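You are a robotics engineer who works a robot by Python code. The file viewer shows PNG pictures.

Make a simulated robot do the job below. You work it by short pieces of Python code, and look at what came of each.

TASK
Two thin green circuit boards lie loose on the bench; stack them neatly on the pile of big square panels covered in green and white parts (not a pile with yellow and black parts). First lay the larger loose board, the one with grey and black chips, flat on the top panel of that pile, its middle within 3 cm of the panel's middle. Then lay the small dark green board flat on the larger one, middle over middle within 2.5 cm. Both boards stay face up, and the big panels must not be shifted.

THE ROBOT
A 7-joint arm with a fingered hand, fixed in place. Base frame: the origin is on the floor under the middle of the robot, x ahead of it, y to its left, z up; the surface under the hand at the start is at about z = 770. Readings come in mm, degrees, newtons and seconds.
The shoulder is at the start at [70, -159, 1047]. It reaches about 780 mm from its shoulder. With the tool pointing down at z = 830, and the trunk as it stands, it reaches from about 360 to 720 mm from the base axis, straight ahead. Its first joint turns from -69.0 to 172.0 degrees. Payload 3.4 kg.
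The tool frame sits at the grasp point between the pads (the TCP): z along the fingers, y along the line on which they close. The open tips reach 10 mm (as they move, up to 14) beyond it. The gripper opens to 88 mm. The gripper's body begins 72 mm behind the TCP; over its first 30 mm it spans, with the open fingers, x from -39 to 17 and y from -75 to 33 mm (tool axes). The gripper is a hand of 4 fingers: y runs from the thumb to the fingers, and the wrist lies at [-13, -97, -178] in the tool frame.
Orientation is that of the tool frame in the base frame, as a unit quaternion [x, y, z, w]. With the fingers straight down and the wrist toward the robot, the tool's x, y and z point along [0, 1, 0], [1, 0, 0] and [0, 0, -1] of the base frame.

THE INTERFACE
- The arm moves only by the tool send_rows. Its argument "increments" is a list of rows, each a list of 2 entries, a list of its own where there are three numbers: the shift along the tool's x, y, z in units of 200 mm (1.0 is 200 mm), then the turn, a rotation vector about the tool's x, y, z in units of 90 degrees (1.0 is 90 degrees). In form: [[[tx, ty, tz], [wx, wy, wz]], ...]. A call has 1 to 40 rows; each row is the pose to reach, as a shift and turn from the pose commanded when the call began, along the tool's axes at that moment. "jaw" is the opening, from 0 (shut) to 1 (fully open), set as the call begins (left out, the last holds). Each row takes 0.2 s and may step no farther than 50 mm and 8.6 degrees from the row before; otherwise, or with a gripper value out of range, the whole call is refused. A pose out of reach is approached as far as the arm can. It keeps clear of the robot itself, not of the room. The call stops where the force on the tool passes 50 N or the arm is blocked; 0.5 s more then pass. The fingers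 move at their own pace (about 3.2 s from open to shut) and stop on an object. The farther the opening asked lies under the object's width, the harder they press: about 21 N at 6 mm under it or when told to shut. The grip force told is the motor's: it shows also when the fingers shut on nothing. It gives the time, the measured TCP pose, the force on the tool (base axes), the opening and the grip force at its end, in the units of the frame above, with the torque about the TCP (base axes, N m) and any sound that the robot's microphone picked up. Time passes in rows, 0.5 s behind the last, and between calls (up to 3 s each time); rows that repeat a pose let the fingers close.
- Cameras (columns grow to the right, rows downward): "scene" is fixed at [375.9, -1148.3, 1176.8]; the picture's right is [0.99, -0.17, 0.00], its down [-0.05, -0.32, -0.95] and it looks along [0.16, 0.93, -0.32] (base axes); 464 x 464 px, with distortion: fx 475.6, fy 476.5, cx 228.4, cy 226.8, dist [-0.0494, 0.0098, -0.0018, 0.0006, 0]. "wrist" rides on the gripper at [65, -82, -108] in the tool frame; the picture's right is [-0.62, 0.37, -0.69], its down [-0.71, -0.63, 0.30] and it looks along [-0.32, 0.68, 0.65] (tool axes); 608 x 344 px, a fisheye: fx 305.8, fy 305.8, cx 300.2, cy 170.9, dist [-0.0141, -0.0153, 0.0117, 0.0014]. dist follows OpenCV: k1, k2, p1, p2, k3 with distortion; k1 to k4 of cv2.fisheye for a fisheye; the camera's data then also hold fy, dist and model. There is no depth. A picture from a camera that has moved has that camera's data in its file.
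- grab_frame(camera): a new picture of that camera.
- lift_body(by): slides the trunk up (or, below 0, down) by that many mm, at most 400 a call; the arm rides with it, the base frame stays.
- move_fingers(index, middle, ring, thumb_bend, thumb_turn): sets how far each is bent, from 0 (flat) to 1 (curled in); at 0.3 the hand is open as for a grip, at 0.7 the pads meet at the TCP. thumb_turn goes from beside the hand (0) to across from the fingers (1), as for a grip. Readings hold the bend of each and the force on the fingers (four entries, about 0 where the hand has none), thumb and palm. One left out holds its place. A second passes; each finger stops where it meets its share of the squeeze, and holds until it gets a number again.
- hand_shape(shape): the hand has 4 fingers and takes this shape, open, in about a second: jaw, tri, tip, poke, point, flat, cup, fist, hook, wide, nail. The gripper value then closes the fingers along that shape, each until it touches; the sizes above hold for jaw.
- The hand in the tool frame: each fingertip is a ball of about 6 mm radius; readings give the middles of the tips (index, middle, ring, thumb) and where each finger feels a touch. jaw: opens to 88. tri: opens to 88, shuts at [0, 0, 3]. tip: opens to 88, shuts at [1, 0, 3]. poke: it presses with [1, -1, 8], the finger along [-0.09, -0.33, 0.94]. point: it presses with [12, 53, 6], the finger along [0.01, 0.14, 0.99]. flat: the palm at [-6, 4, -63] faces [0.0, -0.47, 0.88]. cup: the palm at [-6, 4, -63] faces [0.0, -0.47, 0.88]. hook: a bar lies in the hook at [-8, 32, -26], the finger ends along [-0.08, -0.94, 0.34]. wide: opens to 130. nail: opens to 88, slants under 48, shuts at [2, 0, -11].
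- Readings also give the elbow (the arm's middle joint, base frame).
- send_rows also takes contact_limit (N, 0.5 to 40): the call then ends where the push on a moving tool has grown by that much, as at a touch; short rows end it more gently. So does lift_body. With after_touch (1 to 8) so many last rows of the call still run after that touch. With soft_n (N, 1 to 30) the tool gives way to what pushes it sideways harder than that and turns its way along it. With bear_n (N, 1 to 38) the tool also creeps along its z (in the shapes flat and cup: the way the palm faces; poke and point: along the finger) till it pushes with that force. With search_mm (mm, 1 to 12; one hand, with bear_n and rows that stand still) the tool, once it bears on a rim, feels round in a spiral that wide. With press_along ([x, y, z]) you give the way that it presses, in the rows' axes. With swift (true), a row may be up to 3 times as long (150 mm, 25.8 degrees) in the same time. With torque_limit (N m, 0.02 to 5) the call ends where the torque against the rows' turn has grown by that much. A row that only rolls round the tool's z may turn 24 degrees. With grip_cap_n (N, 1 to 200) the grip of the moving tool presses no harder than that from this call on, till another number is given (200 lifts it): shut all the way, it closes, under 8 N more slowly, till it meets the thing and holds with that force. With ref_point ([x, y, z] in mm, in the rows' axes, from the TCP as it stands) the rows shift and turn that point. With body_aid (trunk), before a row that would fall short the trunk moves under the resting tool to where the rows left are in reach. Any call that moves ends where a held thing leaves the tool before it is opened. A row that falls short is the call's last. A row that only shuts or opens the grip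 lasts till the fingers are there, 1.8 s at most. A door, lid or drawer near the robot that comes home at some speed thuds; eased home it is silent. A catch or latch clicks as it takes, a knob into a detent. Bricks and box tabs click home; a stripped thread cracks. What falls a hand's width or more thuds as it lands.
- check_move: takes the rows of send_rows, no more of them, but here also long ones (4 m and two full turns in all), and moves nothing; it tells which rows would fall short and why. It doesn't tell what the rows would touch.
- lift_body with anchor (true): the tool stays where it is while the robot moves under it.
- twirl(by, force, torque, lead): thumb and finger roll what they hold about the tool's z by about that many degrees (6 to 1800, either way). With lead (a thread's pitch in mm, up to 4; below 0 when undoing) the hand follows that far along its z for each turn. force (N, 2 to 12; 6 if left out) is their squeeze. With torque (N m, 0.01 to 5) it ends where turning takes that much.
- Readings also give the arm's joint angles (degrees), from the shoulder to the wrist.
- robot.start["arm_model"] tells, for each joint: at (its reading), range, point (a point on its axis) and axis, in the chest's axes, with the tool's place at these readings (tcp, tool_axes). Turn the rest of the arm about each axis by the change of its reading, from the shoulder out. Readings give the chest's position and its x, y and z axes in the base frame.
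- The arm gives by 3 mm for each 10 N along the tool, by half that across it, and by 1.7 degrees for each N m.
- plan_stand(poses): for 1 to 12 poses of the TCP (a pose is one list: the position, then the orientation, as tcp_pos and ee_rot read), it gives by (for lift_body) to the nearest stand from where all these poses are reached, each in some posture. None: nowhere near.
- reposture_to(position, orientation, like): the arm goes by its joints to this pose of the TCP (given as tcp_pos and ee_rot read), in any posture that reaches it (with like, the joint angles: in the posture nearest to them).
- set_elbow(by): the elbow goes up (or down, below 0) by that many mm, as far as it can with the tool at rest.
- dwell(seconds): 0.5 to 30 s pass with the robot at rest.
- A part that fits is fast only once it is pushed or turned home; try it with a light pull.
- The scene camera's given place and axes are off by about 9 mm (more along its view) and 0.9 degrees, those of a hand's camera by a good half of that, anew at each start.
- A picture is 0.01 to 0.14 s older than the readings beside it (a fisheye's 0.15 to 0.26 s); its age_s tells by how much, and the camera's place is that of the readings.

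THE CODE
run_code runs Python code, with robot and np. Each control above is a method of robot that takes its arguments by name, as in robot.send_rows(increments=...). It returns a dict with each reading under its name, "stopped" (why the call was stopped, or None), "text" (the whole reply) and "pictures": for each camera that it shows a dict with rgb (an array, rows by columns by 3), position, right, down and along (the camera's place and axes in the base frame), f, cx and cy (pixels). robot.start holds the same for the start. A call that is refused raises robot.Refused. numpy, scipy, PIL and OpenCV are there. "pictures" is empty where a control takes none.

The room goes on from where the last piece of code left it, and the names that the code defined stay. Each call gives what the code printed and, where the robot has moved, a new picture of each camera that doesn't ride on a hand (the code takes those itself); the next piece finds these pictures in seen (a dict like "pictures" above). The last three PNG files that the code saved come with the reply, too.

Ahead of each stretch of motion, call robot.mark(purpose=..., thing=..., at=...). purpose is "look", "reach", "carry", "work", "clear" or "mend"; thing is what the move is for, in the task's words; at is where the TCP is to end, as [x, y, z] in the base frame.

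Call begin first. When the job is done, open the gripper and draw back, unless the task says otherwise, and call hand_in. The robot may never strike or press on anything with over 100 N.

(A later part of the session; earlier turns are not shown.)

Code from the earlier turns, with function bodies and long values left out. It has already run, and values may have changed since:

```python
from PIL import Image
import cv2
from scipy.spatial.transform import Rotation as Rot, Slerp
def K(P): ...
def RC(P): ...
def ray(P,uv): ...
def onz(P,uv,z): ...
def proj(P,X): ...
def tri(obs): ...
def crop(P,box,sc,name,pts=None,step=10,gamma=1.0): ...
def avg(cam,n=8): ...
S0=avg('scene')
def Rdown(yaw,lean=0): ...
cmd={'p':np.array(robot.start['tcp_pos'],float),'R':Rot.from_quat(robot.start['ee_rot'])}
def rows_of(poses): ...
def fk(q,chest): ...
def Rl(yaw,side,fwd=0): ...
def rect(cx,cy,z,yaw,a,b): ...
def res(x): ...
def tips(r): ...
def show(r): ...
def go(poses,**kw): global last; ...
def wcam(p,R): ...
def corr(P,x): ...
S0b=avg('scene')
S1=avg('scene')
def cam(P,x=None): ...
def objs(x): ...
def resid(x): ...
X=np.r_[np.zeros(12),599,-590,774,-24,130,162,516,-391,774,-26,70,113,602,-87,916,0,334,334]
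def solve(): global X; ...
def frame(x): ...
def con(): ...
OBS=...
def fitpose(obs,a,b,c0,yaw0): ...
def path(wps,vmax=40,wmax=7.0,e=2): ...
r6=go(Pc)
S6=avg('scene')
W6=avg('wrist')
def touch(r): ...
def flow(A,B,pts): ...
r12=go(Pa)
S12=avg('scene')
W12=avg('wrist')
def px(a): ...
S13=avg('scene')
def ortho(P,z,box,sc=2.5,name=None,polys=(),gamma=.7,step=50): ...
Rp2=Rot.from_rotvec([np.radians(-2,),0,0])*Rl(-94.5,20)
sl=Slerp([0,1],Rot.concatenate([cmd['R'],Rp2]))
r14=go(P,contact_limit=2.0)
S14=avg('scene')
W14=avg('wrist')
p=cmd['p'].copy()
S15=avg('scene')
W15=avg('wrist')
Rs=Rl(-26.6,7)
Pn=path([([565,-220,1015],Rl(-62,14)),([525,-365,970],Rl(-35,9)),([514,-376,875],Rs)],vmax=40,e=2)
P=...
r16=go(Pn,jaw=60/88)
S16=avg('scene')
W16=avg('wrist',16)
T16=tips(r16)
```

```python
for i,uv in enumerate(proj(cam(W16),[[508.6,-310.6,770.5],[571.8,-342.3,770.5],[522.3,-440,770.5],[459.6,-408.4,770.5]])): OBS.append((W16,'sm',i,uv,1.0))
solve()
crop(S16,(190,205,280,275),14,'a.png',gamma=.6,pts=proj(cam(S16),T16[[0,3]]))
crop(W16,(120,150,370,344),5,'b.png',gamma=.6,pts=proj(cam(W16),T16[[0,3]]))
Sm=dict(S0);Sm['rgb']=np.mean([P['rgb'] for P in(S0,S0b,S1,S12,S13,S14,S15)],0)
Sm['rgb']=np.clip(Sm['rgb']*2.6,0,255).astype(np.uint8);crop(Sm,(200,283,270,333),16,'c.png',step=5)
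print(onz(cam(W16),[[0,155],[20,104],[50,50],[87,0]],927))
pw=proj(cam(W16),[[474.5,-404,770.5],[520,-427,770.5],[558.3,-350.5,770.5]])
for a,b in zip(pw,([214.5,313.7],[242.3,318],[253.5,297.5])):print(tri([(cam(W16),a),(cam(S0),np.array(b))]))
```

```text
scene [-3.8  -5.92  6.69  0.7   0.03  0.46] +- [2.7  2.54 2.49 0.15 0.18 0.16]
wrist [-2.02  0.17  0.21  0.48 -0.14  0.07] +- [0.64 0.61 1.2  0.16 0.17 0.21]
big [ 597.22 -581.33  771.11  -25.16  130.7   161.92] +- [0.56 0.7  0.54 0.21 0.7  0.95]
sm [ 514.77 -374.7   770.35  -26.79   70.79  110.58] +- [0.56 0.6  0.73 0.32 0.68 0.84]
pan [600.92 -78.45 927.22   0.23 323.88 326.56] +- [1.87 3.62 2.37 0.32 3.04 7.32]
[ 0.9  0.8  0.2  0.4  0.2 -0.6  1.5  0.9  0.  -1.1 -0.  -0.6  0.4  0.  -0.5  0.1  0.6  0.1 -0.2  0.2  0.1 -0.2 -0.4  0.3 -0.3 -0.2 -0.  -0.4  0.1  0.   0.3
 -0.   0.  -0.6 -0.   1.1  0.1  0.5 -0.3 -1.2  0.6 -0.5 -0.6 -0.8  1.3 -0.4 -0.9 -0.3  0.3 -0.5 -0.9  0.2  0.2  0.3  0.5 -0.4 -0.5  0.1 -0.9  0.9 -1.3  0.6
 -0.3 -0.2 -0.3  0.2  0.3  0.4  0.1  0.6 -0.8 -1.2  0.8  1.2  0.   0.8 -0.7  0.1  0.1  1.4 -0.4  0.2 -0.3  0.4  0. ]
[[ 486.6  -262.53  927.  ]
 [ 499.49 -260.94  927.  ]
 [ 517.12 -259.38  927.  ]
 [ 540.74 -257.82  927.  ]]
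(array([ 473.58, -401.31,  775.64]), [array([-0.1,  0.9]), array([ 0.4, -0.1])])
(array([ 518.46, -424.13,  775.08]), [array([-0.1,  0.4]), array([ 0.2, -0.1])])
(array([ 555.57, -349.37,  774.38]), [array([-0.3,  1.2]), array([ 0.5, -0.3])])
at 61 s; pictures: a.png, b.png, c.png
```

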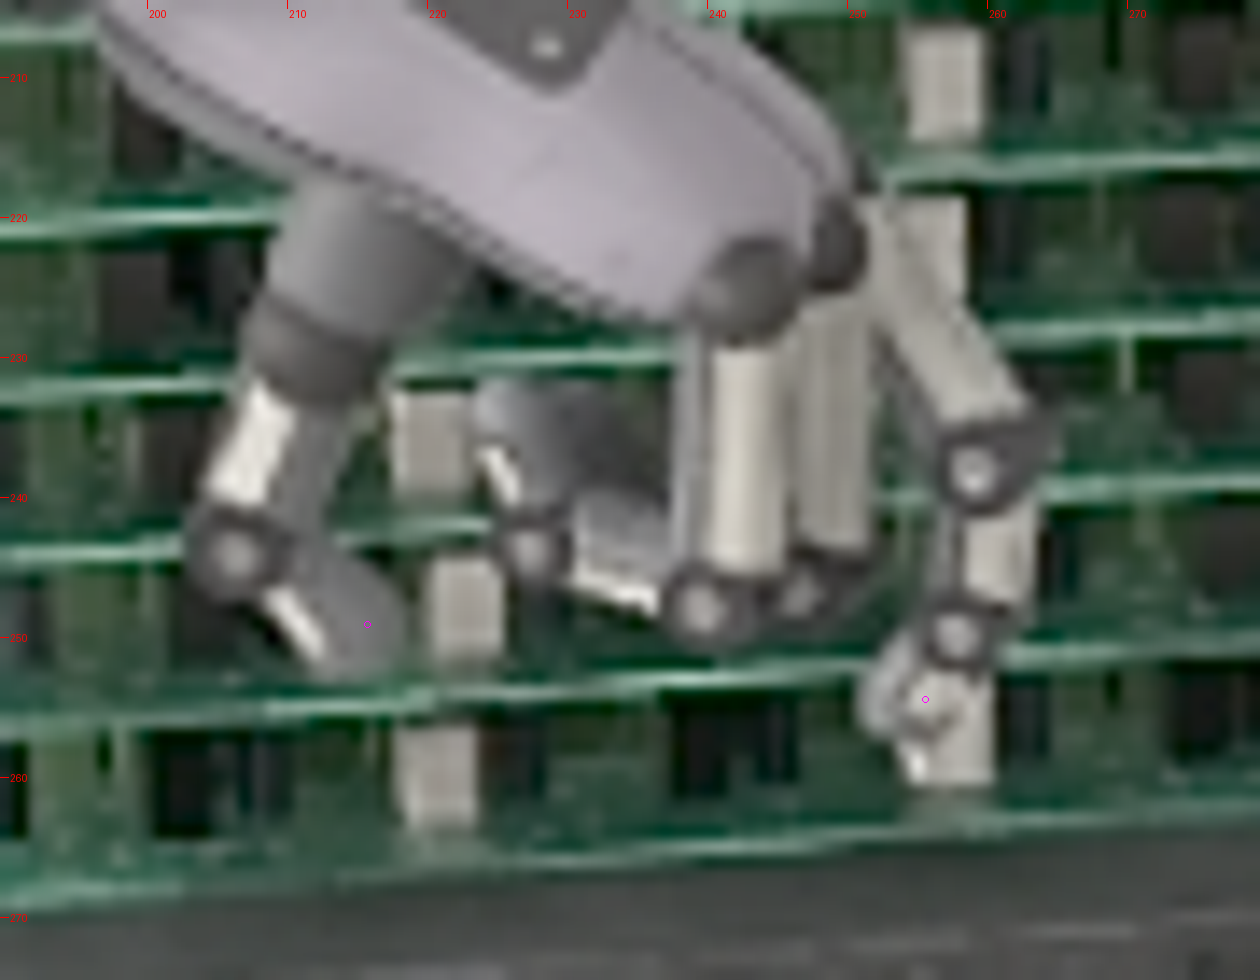

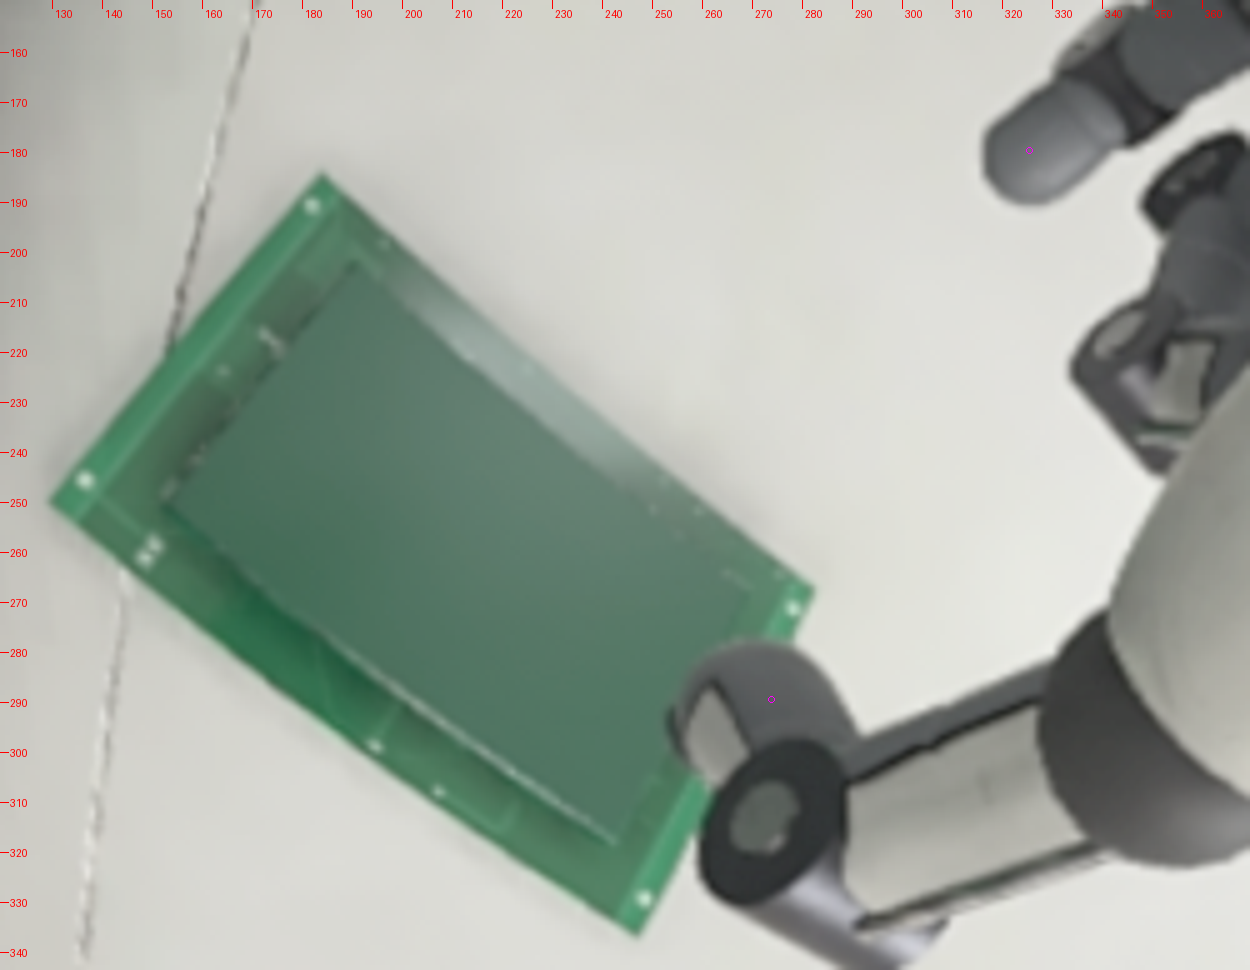

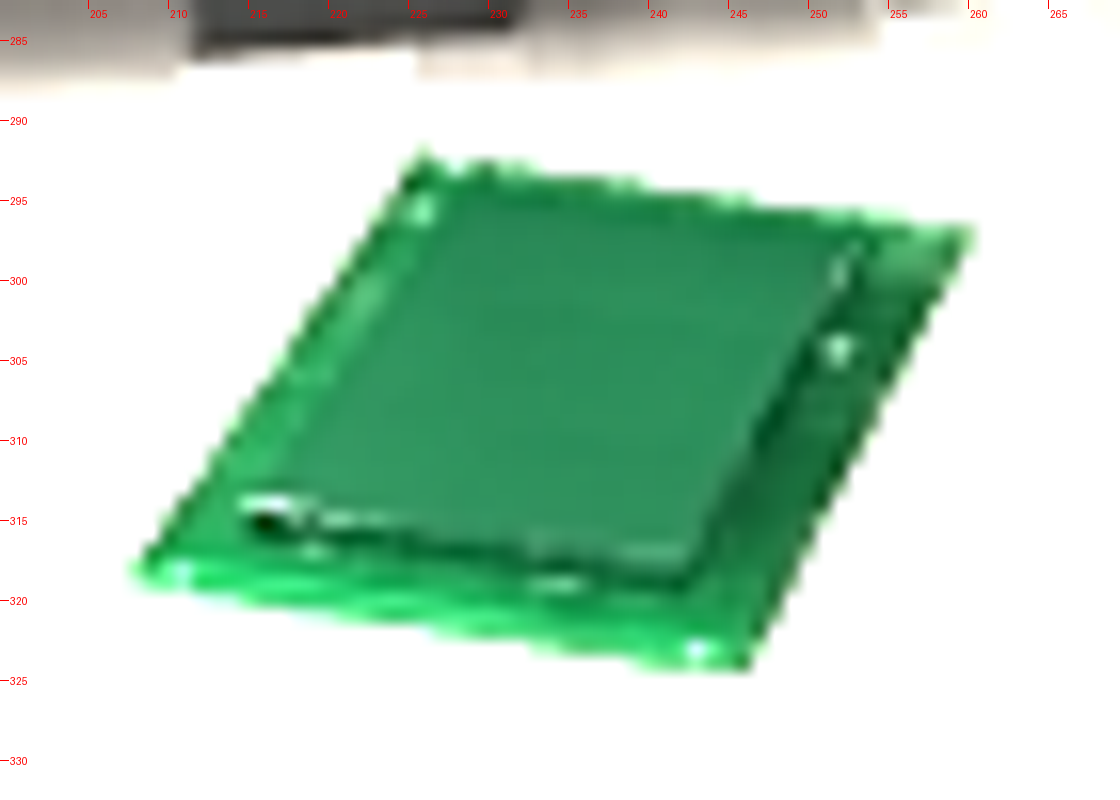

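```python
crop(W16,(0,0,200,344),4,'a.png',gamma=.7,step=10)
C=cam(W16);print(C['position'])
# picture over the angle about the x axis
ang=np.arange(-5,45,.05);ex=np.arange(-15,50,.1)
A,E=np.meshgrid(np.radians(ang),np.radians(ex));D=np.stack([np.sin(E),np.cos(E)*np.sin(A),-np.cos(E)*np.cos(A)],-1).reshape(-1,3)
uv=proj(C,C['position']+100*D).reshape(len(ex),len(ang),2).astype(np.float32)
Image.fromarray(cv2.remap(W16['rgb'],uv[...,0],uv[...,1],cv2.INTER_CUBIC)).save('b.png')
for L,Rr in(([185.5,207],[341,199]),([183.3,221],[337.5,211]),([182.3,232.7],[335.7,222.7]),([185,245],[336.5,233.8]),([187.3,256.8],[338,245.7]),([186.3,269],[335.5,257.7])):
    o=cam(S0)['position'];d=ray(cam(S0),[L,Rr]);print((o+d*((-241-o[1])/d[:,1])[:,None]).ravel())
```

```text
[ 464.73 -291.67  990.06]
[ 441.14 -241.    927.11  763.08 -241.    926.43]
[ 435.78 -241.    898.74  757.13 -241.    900.95]
[ 432.88 -241.    874.54  754.85 -241.    875.53]
[ 437.3  -241.    848.16  758.32 -241.    850.67]
[ 441.02 -241.    822.42  763.58 -241.    823.43]
[ 438.03 -241.    795.85  759.78 -241.    796.15]
at 61 s; pictures: a.png, b.png
```

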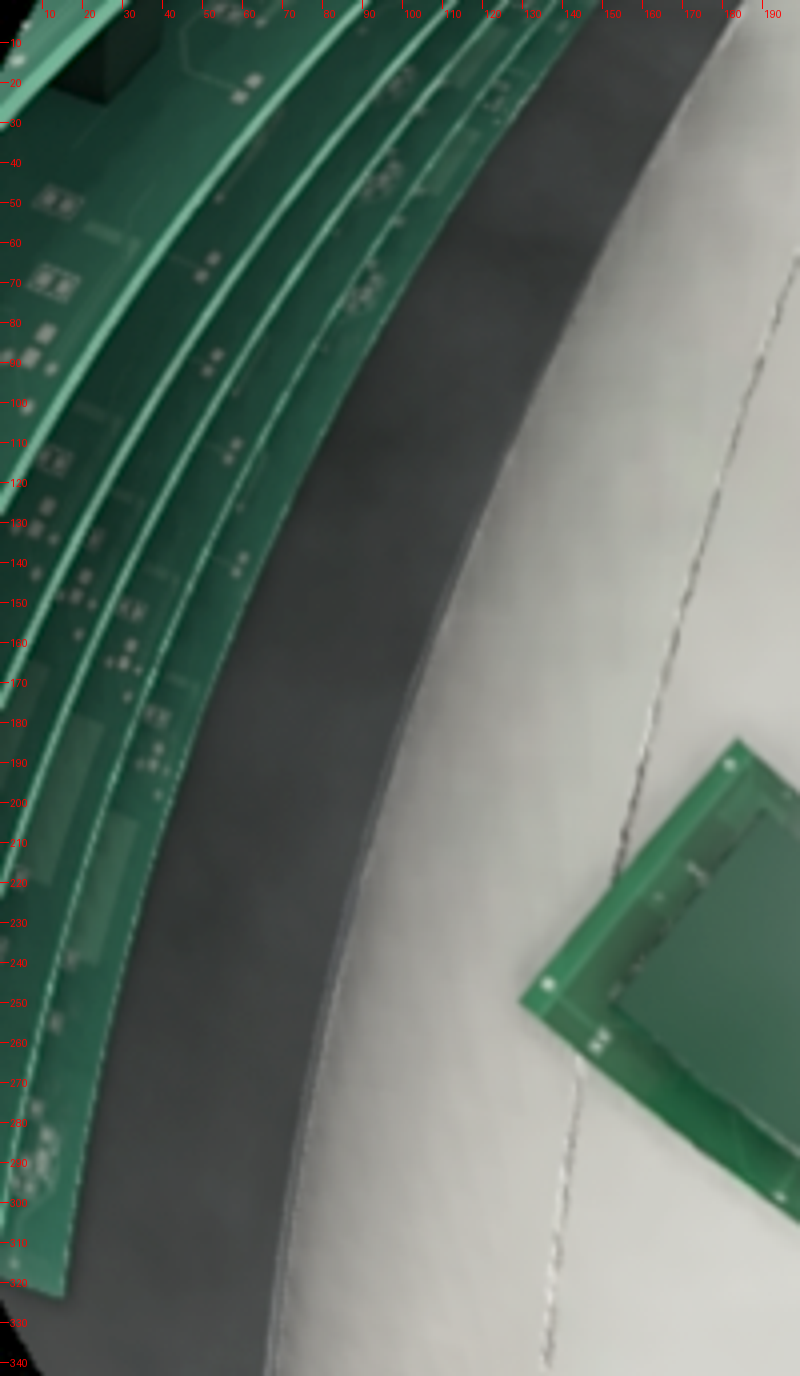

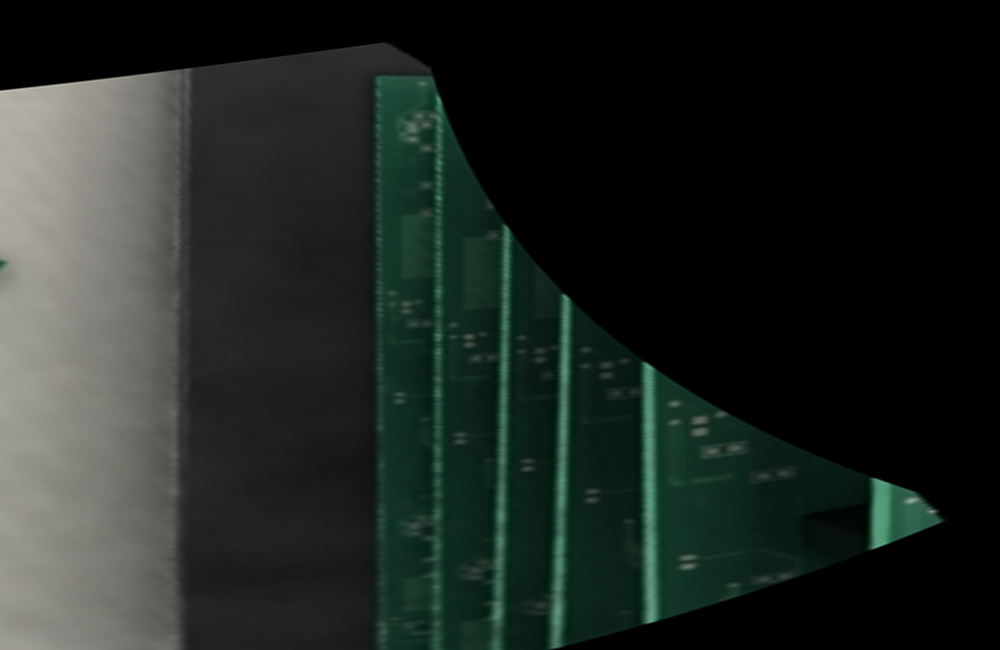

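```python
Rs=Rl(-26.8,6);gs=np.array([514.3,-374.6,772.])
r17=go(path([(gs+[0,0,14],Rs)],vmax=20,e=2),jaw=56/88)
S17=avg('scene');W17=avg('wrist',16);T17=tips(r17)
c,u,v=frame(X[18:24]);print((T17-c)@u,(T17-c)@v,T17[:,2])
PL=rect(514.7,-375,774.8,-26.8,50,83.5)
crop(W17,(170,100,420,344),5,'a.png',gamma=.55,step=20,pts=proj(cam(W17),np.r_[T17[[0,3]],PL,objs(X)['sm']]))
crop(S17,(150,190,290,335),8,'b.png',gamma=.7,pts=proj(cam(S17),T17[[0,3]]))
ortho(W17,774.8,(440,600,-460,-290),sc=6,name='c.png',polys=[PL,T17[[0,3]]],gamma=.5,step=10);
```

```text
time: 62.4
tcp_pos: [513.0, -375.2, 786.8]
ee_rot: [0.851, 0.523, 0.045, -0.026]
contact_force: [-0.3, -0.1, 0.1]
ft_torque: [-0.01, 0.0, 0.01]
gripper_width: 56.1
grasp_force: 0.1
shape: nail
bend: [0.48, 0.93, 0.95, 0.38, 1.0]
finger forces: [0.0, 0.1, 0.0, 0.0, 0.1, 0.1]
fingertips: [[0.0, 34.4, -5.5], [-6.9, -3.4, -38.5], [-20.2, -7.0, -46.9], [0.6, -34.6, -7.0]]
joint angles: [143.8, 78.8, 31.2, 104.2, 69.6, 55.0, -120.7]
elbow: [131.3, -430.3, 997.3]
joints allow a turn about the tool's z of: [140.0, -30.0]
trunk travel left (down, up): [-579.0, 261.0]
chest position: [1.0, -2.5, 956.8]
chest axes: [[1.0, 0.0, -0.0003], [0.0, 1.0, 0.0018], [0.0003, -0.0018, 1.0]]
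[ 33.03  -4.87  -8.51 -35.97] [ -1.85 -12.1  -26.19  -1.33] [792.37 824.37 831.33 793.73]
at 62 s; pictures: scene, a.png, b.png, c.png
```

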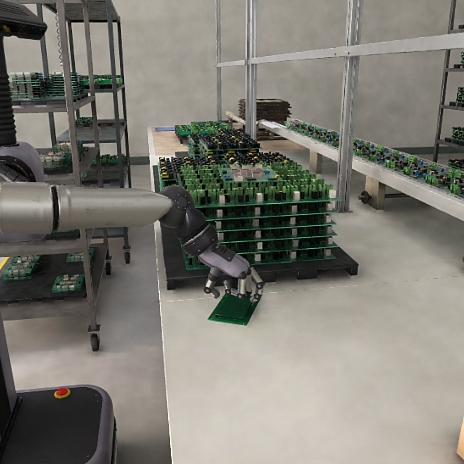

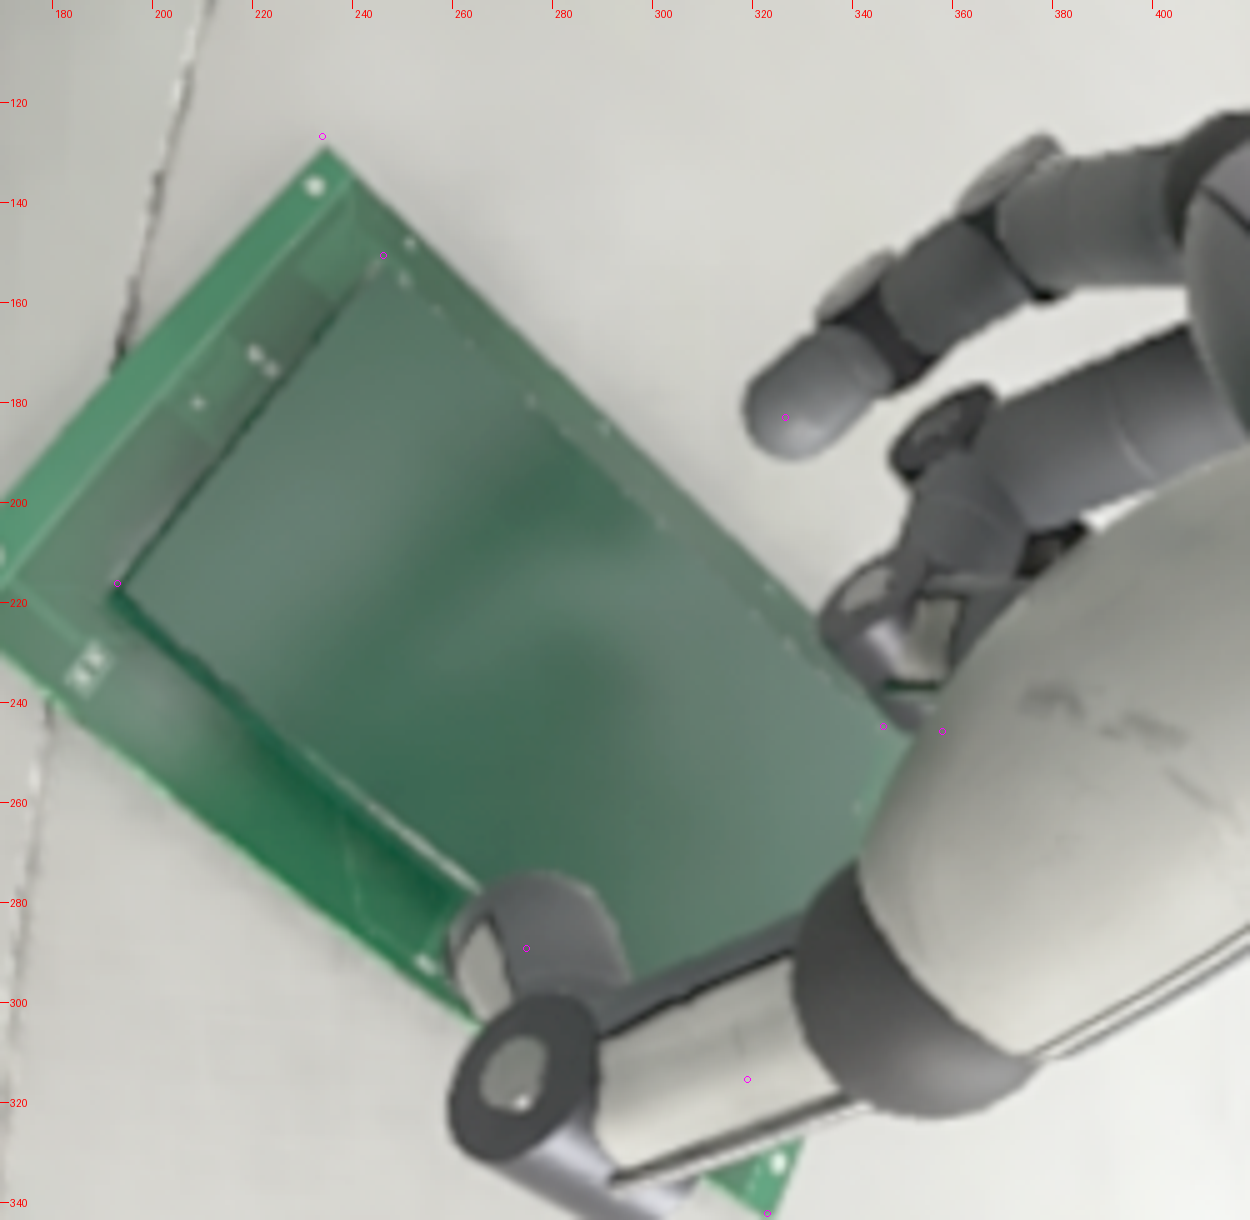

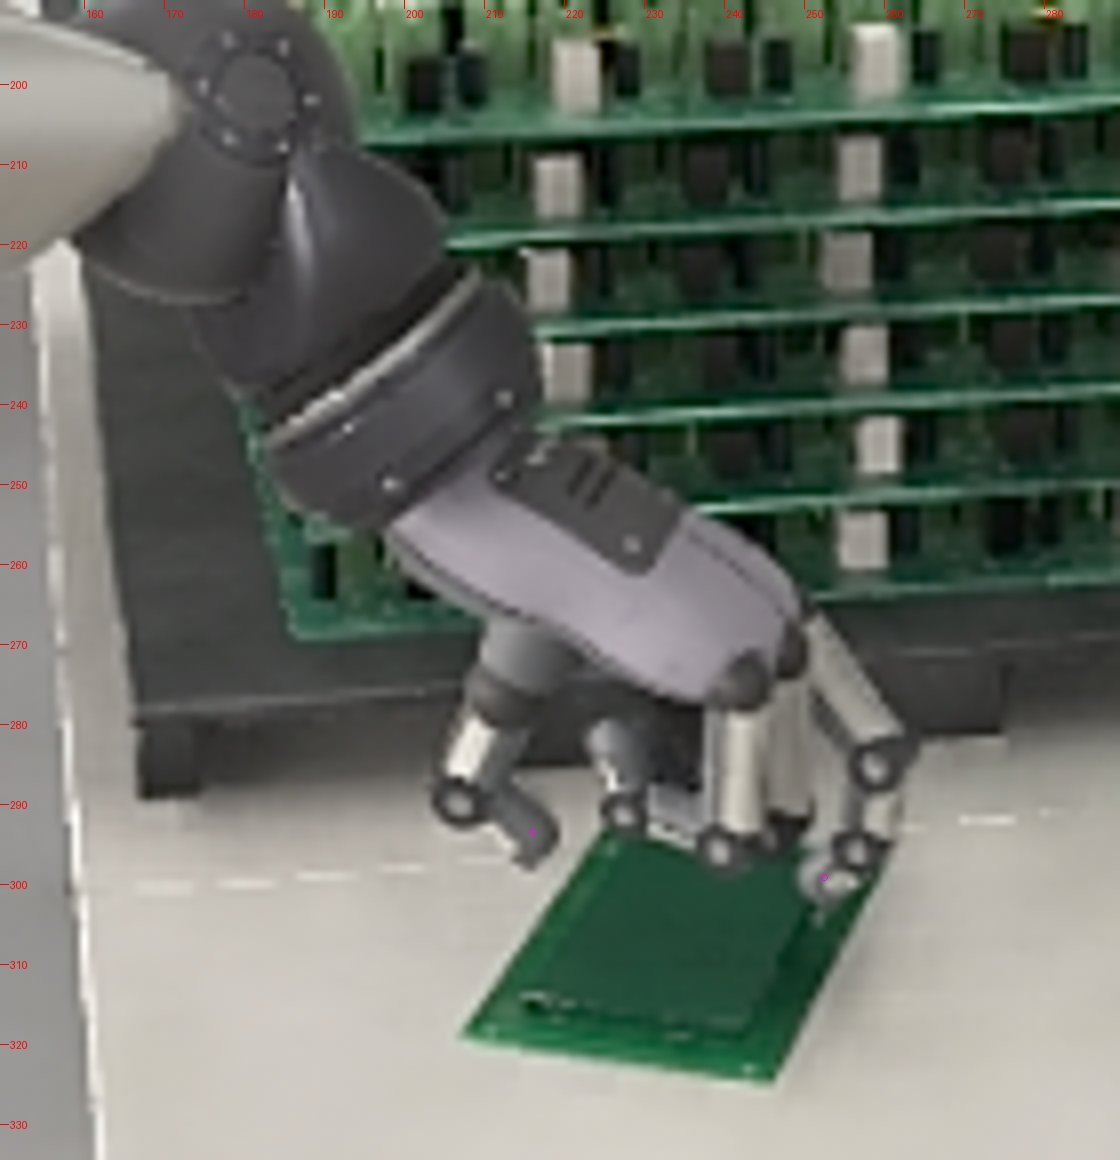

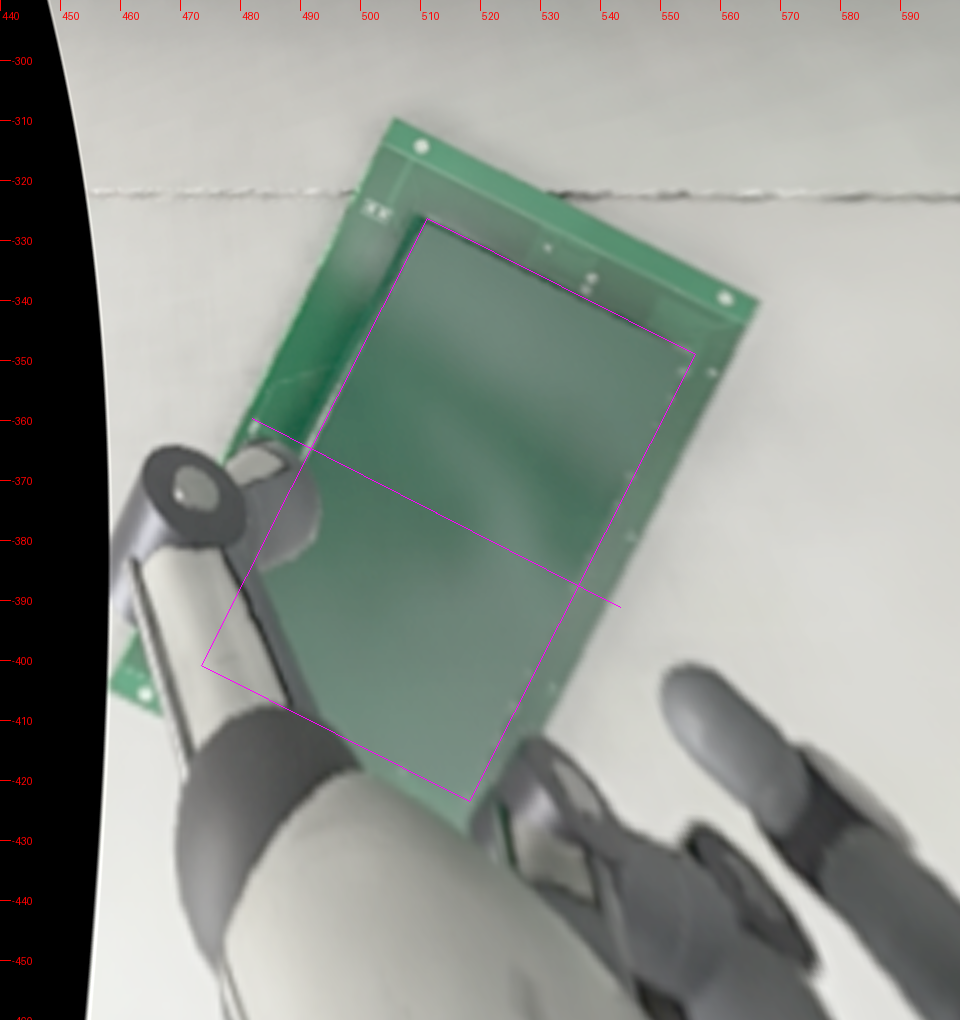

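```python
gs2=gs+u*1.2+v*1.1
P=[(np.r_[gs2[:2],z],Rs) for z in(783,779.5,776.5,774.3,772.8,771.6,770.5,769.5,768.5,767.5,766.5,765.5,764.5)]
r18=go(P,jaw=52.7/88,contact_limit=2.5);cmd['R']=Rs
def rep(r):
    T=tips(r)
    for i in(0,3):
        t=touch(r);t=t[i] if t else None
        print('tip',np.array([(T[i]-c)@u,(T[i]-c)@v,T[i][2]]),'touch',None if t is None else np.array([(t-c)@u,(t-c)@v,t[2]]))
rep(r18)
S18=avg('scene');W18=avg('wrist',16)
crop(W18,(170,100,420,344),5,'a.png',gamma=.55,step=20)
crop(S18,(190,270,280,335),14,'b.png',gamma=.6)
```

```text
time: 65.2
tcp_pos: [517.4, -375.8, 770.5]
ee_rot: [0.851, 0.523, 0.045, -0.027]
contact_force: [-0.4, 0.6, 0.5]
ft_torque: [-0.02, 0.01, -0.03]
gripper_width: 51.7
grasp_force: 0.2
shape: nail
bend: [0.51, 0.93, 0.95, 0.38, 1.0]
finger forces: [0.0, 0.1, 0.0, 0.0, 0.2, 0.1]
fingertips: [[0.3, 32.5, -7.9], [-6.3, -3.6, -39.9], [-20.2, -7.0, -46.9], [1.1, -34.4, -9.3]]
joint angles: [141.4, 77.7, 30.2, 103.5, 68.4, 52.0, -118.9]
elbow: [134.5, -433.0, 999.4]
joints allow a turn about the tool's z of: [140.0, -30.0]
trunk travel left (down, up): [-580.0, 260.0]
chest position: [1.0, -2.5, 956.7]
chest axes: [[1.0, 0.0, -0.0003], [0.0, 1.0, 0.0018], [0.0003, -0.0018, 1.0]]
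stopped in row 12: the force on the tool changed by as much as was asked; the commanded pose now lies on the row's line, as far along as the tool got
tip [ 35.33  -0.36 778.42] touch None
tip [-31.57   0.36 779.83] touch None
at 65 s; pictures: scene, a.png, b.png
```

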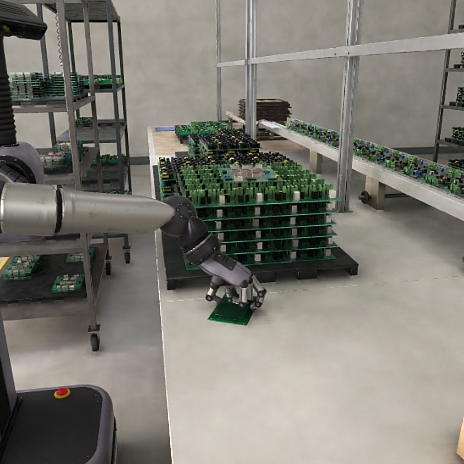

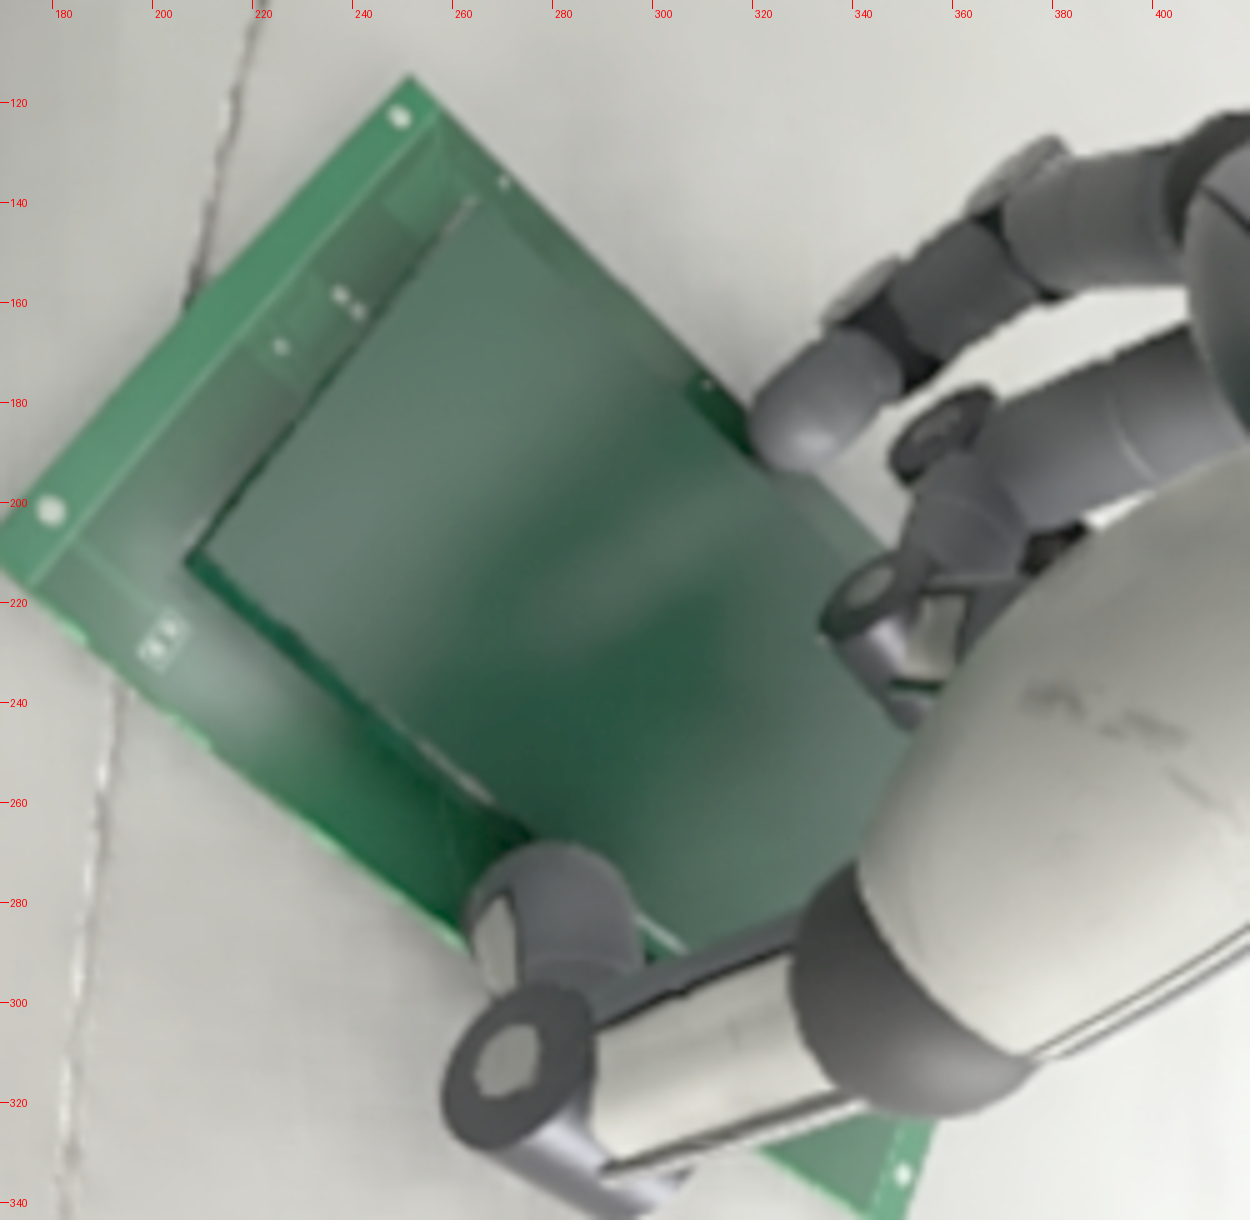

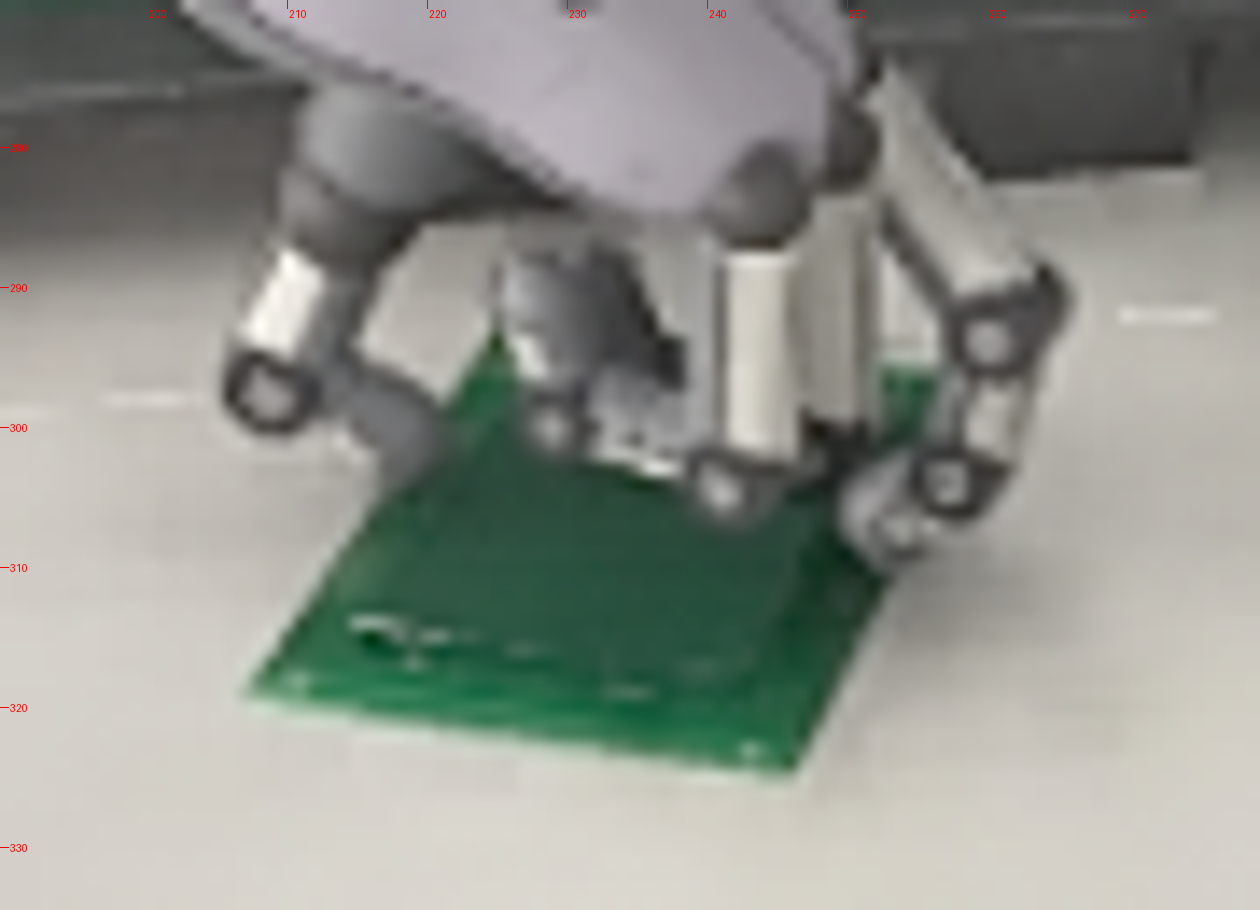

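```python
dn=Rs.inv().apply([0,0,-1]).tolist()
r=go([(cmd['p']-u*.8,Rs)]*5,jaw=48/88,bear_n=4,press_along=dn,grip_cap_n=5);rep(r)
cmd['p']=np.array(r['tcp_pos'],float)
t=touch(r)
if t and t[0] is not None and t[3] is not None:
    r19=go([(cmd['p'],Rs)]*6,jaw=0,grip_cap_n=5,bear_n=4,press_along=dn);rep(r19)
    cmd['p']=np.array(r19['tcp_pos'],float)
S19=avg('scene');W19=avg('wrist',16)
crop(W19,(170,100,420,344),5,'a.png',gamma=.55,step=20)
crop(S19,(190,270,280,335),14,'b.png',gamma=.6)
```

```text
time: 66.9
tcp_pos: [515.6, -373.8, 767.7]
ee_rot: [0.85, 0.523, 0.046, -0.026]
contact_force: [-2.3, -0.3, 3.5]
mean force: [-0.31, -0.13, 2.75]
ft_torque: [0.04, 0.05, 0.04]
gripper_width: 44.7
grasp_force: 0.5
shape: nail
bend: [0.55, 0.96, 0.98, 0.38, 1.0]
finger forces: [1.8, 0.1, 0.1, 0.0, 4.3, 0.0]
fingertips: [[0.5, 28.3, -10.7], [-6.6, -3.2, -42.4], [-20.8, -4.9, -49.8], [0.2, -28.8, -11.1]]
touch: [[0.1, 25.9, -8.2], -, -, [-0.9, -24.5, -7.1]]
joint angles: [141.0, 77.7, 30.0, 103.7, 67.9, 51.5, -118.3]
elbow: [134.5, -433.0, 999.4]
joints allow a turn about the tool's z of: [150.0, -30.0]
trunk travel left (down, up): [-580.0, 260.0]
chest position: [0.1, 0.1, 957.9]
chest axes: [[1.0, 0.0, 0.0003], [0.0, 1.0, 0.0015], [-0.0003, -0.0015, 1.0]]
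tip [ 28.59   0.54 778.5 ] touch [ 26.14   0.43 776.  ]
tip [-28.51   0.21 778.65] touch [-24.17  -0.44 774.6 ]
time: 68.2
tcp_pos: [515.7, -373.7, 767.8]
ee_rot: [0.85, 0.523, 0.046, -0.026]
contact_force: [-1.0, 0.2, 4.0]
mean force: [-1.02, -0.03, 3.64]
ft_torque: [0.01, -0.02, 0.01]
gripper_width: 44.7
grasp_force: 4.8
shape: nail
bend: [0.56, 1.0, 1.0, 0.38, 1.0]
finger forces: [5.6, 0.1, 0.0, 0.0, 6.6, 0.1]
fingertips: [[0.9, 28.5, -11.8], [-7.2, -1.3, -48.0], [-20.6, -4.8, -53.8], [1.1, -27.2, -11.3]]
touch: [[0.6, 27.4, -8.5], -, -, [-0.5, -22.9, -6.8]]
joint angles: [141.0, 77.8, 30.0, 103.8, 67.7, 51.5, -118.2]
elbow: [135.5, -428.3, 997.2]
joints allow a turn about the tool's z of: [150.0, -30.0]
trunk travel left (down, up): [-580.0, 260.0]
chest position: [0.1, 0.1, 957.9]
chest axes: [[1.0, 0.0, 0.0004], [0.0, 1.0, 0.0014], [-0.0004, -0.0014, 1.0]]
tip [ 28.83   0.96 779.74] touch [ 27.75   1.02 776.4 ]
tip [-26.86   1.22 779.05] touch [-22.56   0.15 774.4 ]
at 68 s; pictures: scene, a.png, b.png
```

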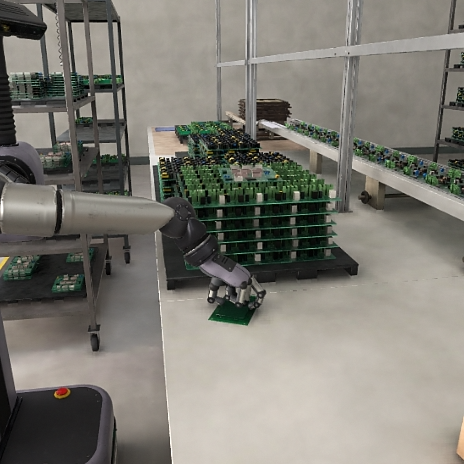

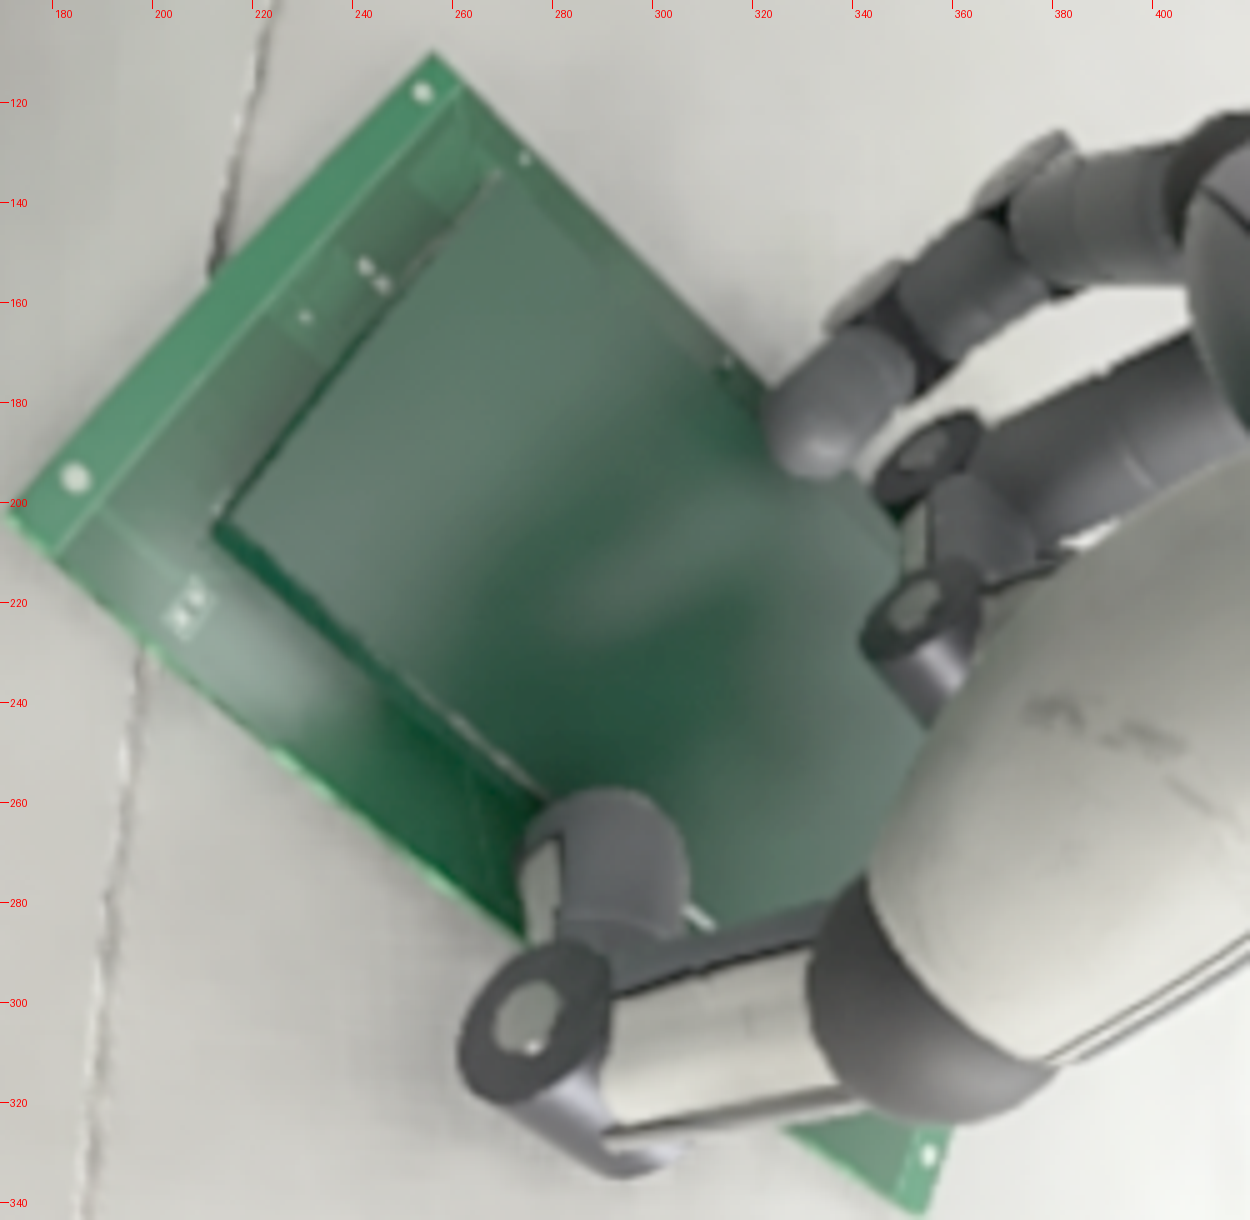

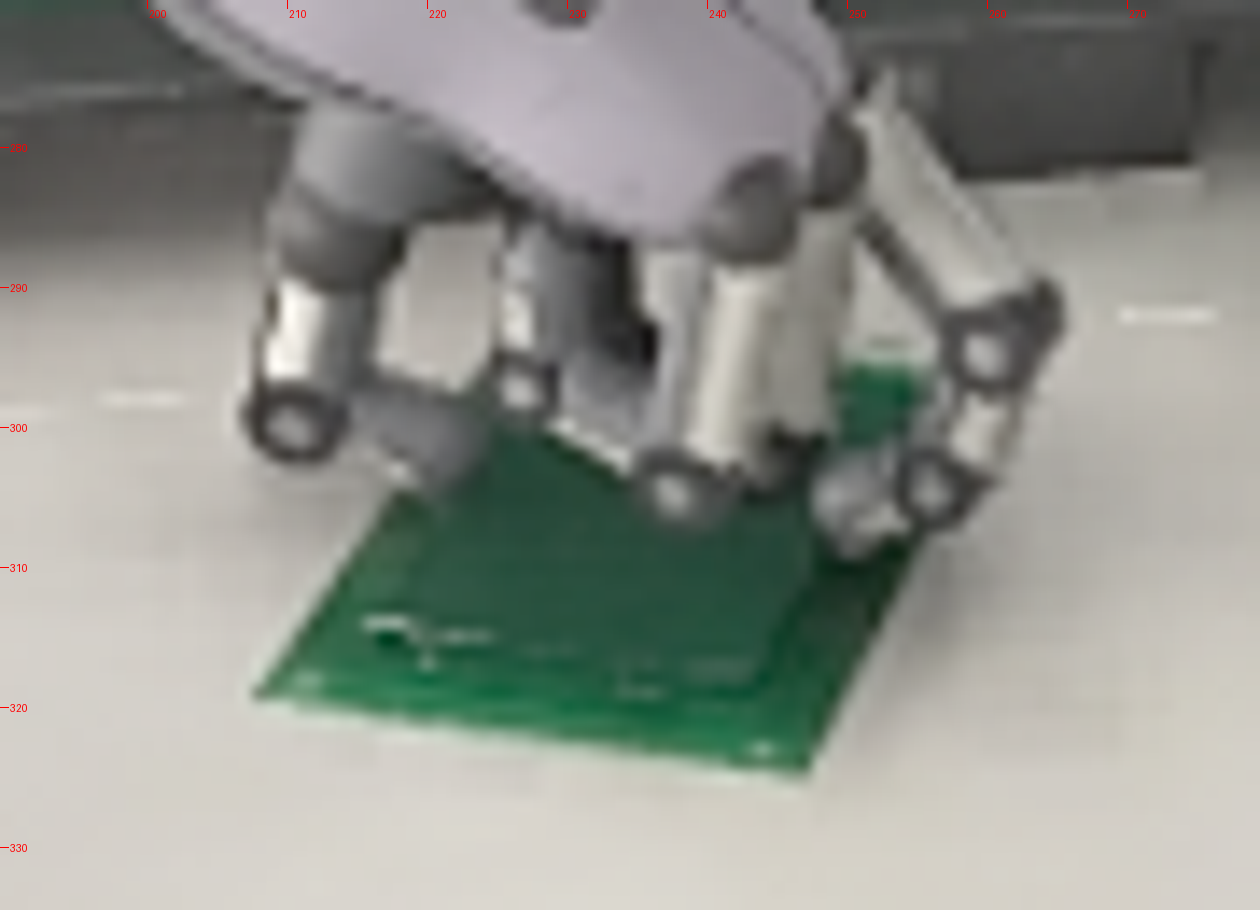

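```python
robot.mark(purpose='carry',thing='small dark green board',at=[603,-76,957])
pg=cmd['p'].copy()
r20=go([(pg+[0,0,h],Rs) for h in(1,2.5,4,6,8,10,11)]);rep(r20)
S20=avg('scene');W20=avg('wrist',16)
FS=[[254,118],[184.5,195],[207,221],[355,330],[243,154]]
print(flow(W19,W20,FS))
crop(W20,(170,100,420,344),5,'a.png',gamma=.55,step=20)
crop(S20,(190,270,280,335),14,'b.png',gamma=.6)
```

```text
time: 70.0
tcp_pos: [515.6, -374.8, 778.2]
ee_rot: [0.851, 0.523, 0.045, -0.026]
contact_force: [0.6, -0.3, -1.1]
ft_torque: [0.0, -0.02, 0.02]
gripper_width: 44.7
grasp_force: 5.3
shape: nail
bend: [0.55, 1.0, 1.0, 0.39, 1.0]
finger forces: [4.8, 0.0, 0.1, 0.0, 4.5, 0.0]
fingertips: [[0.9, 28.5, -11.8], [-7.2, -1.3, -48.0], [-20.6, -4.8, -53.8], [1.1, -27.2, -11.3]]
touch: [[-2.7, 26.7, -5.1], -, -, [-3.0, -22.9, -5.5]]
joint angles: [142.3, 77.9, 30.4, 103.8, 68.8, 52.9, -119.3]
elbow: [131.8, -427.9, 1000.5]
joints allow a turn about the tool's z of: [140.0, -30.0]
trunk travel left (down, up): [-580.0, 260.0]
chest position: [0.9, -2.2, 956.6]
chest axes: [[1.0, 0.0, -0.0004], [0.0, 1.0, 0.0018], [0.0004, -0.0018, 1.0]]
tip [ 29.25  -0.08 790.11] touch [ 27.5   -2.92 783.1 ]
tip [-26.45   0.24 789.48] touch [-22.1  -3.2 783.3]
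[[ -5.86   7.  ]
 [ -3.92   4.8 ]
 [-41.81 -69.06]
 [  6.68  -0.89]
 [ -5.29   5.4 ]]
at 70 s; pictures: scene, a.png, b.png
```

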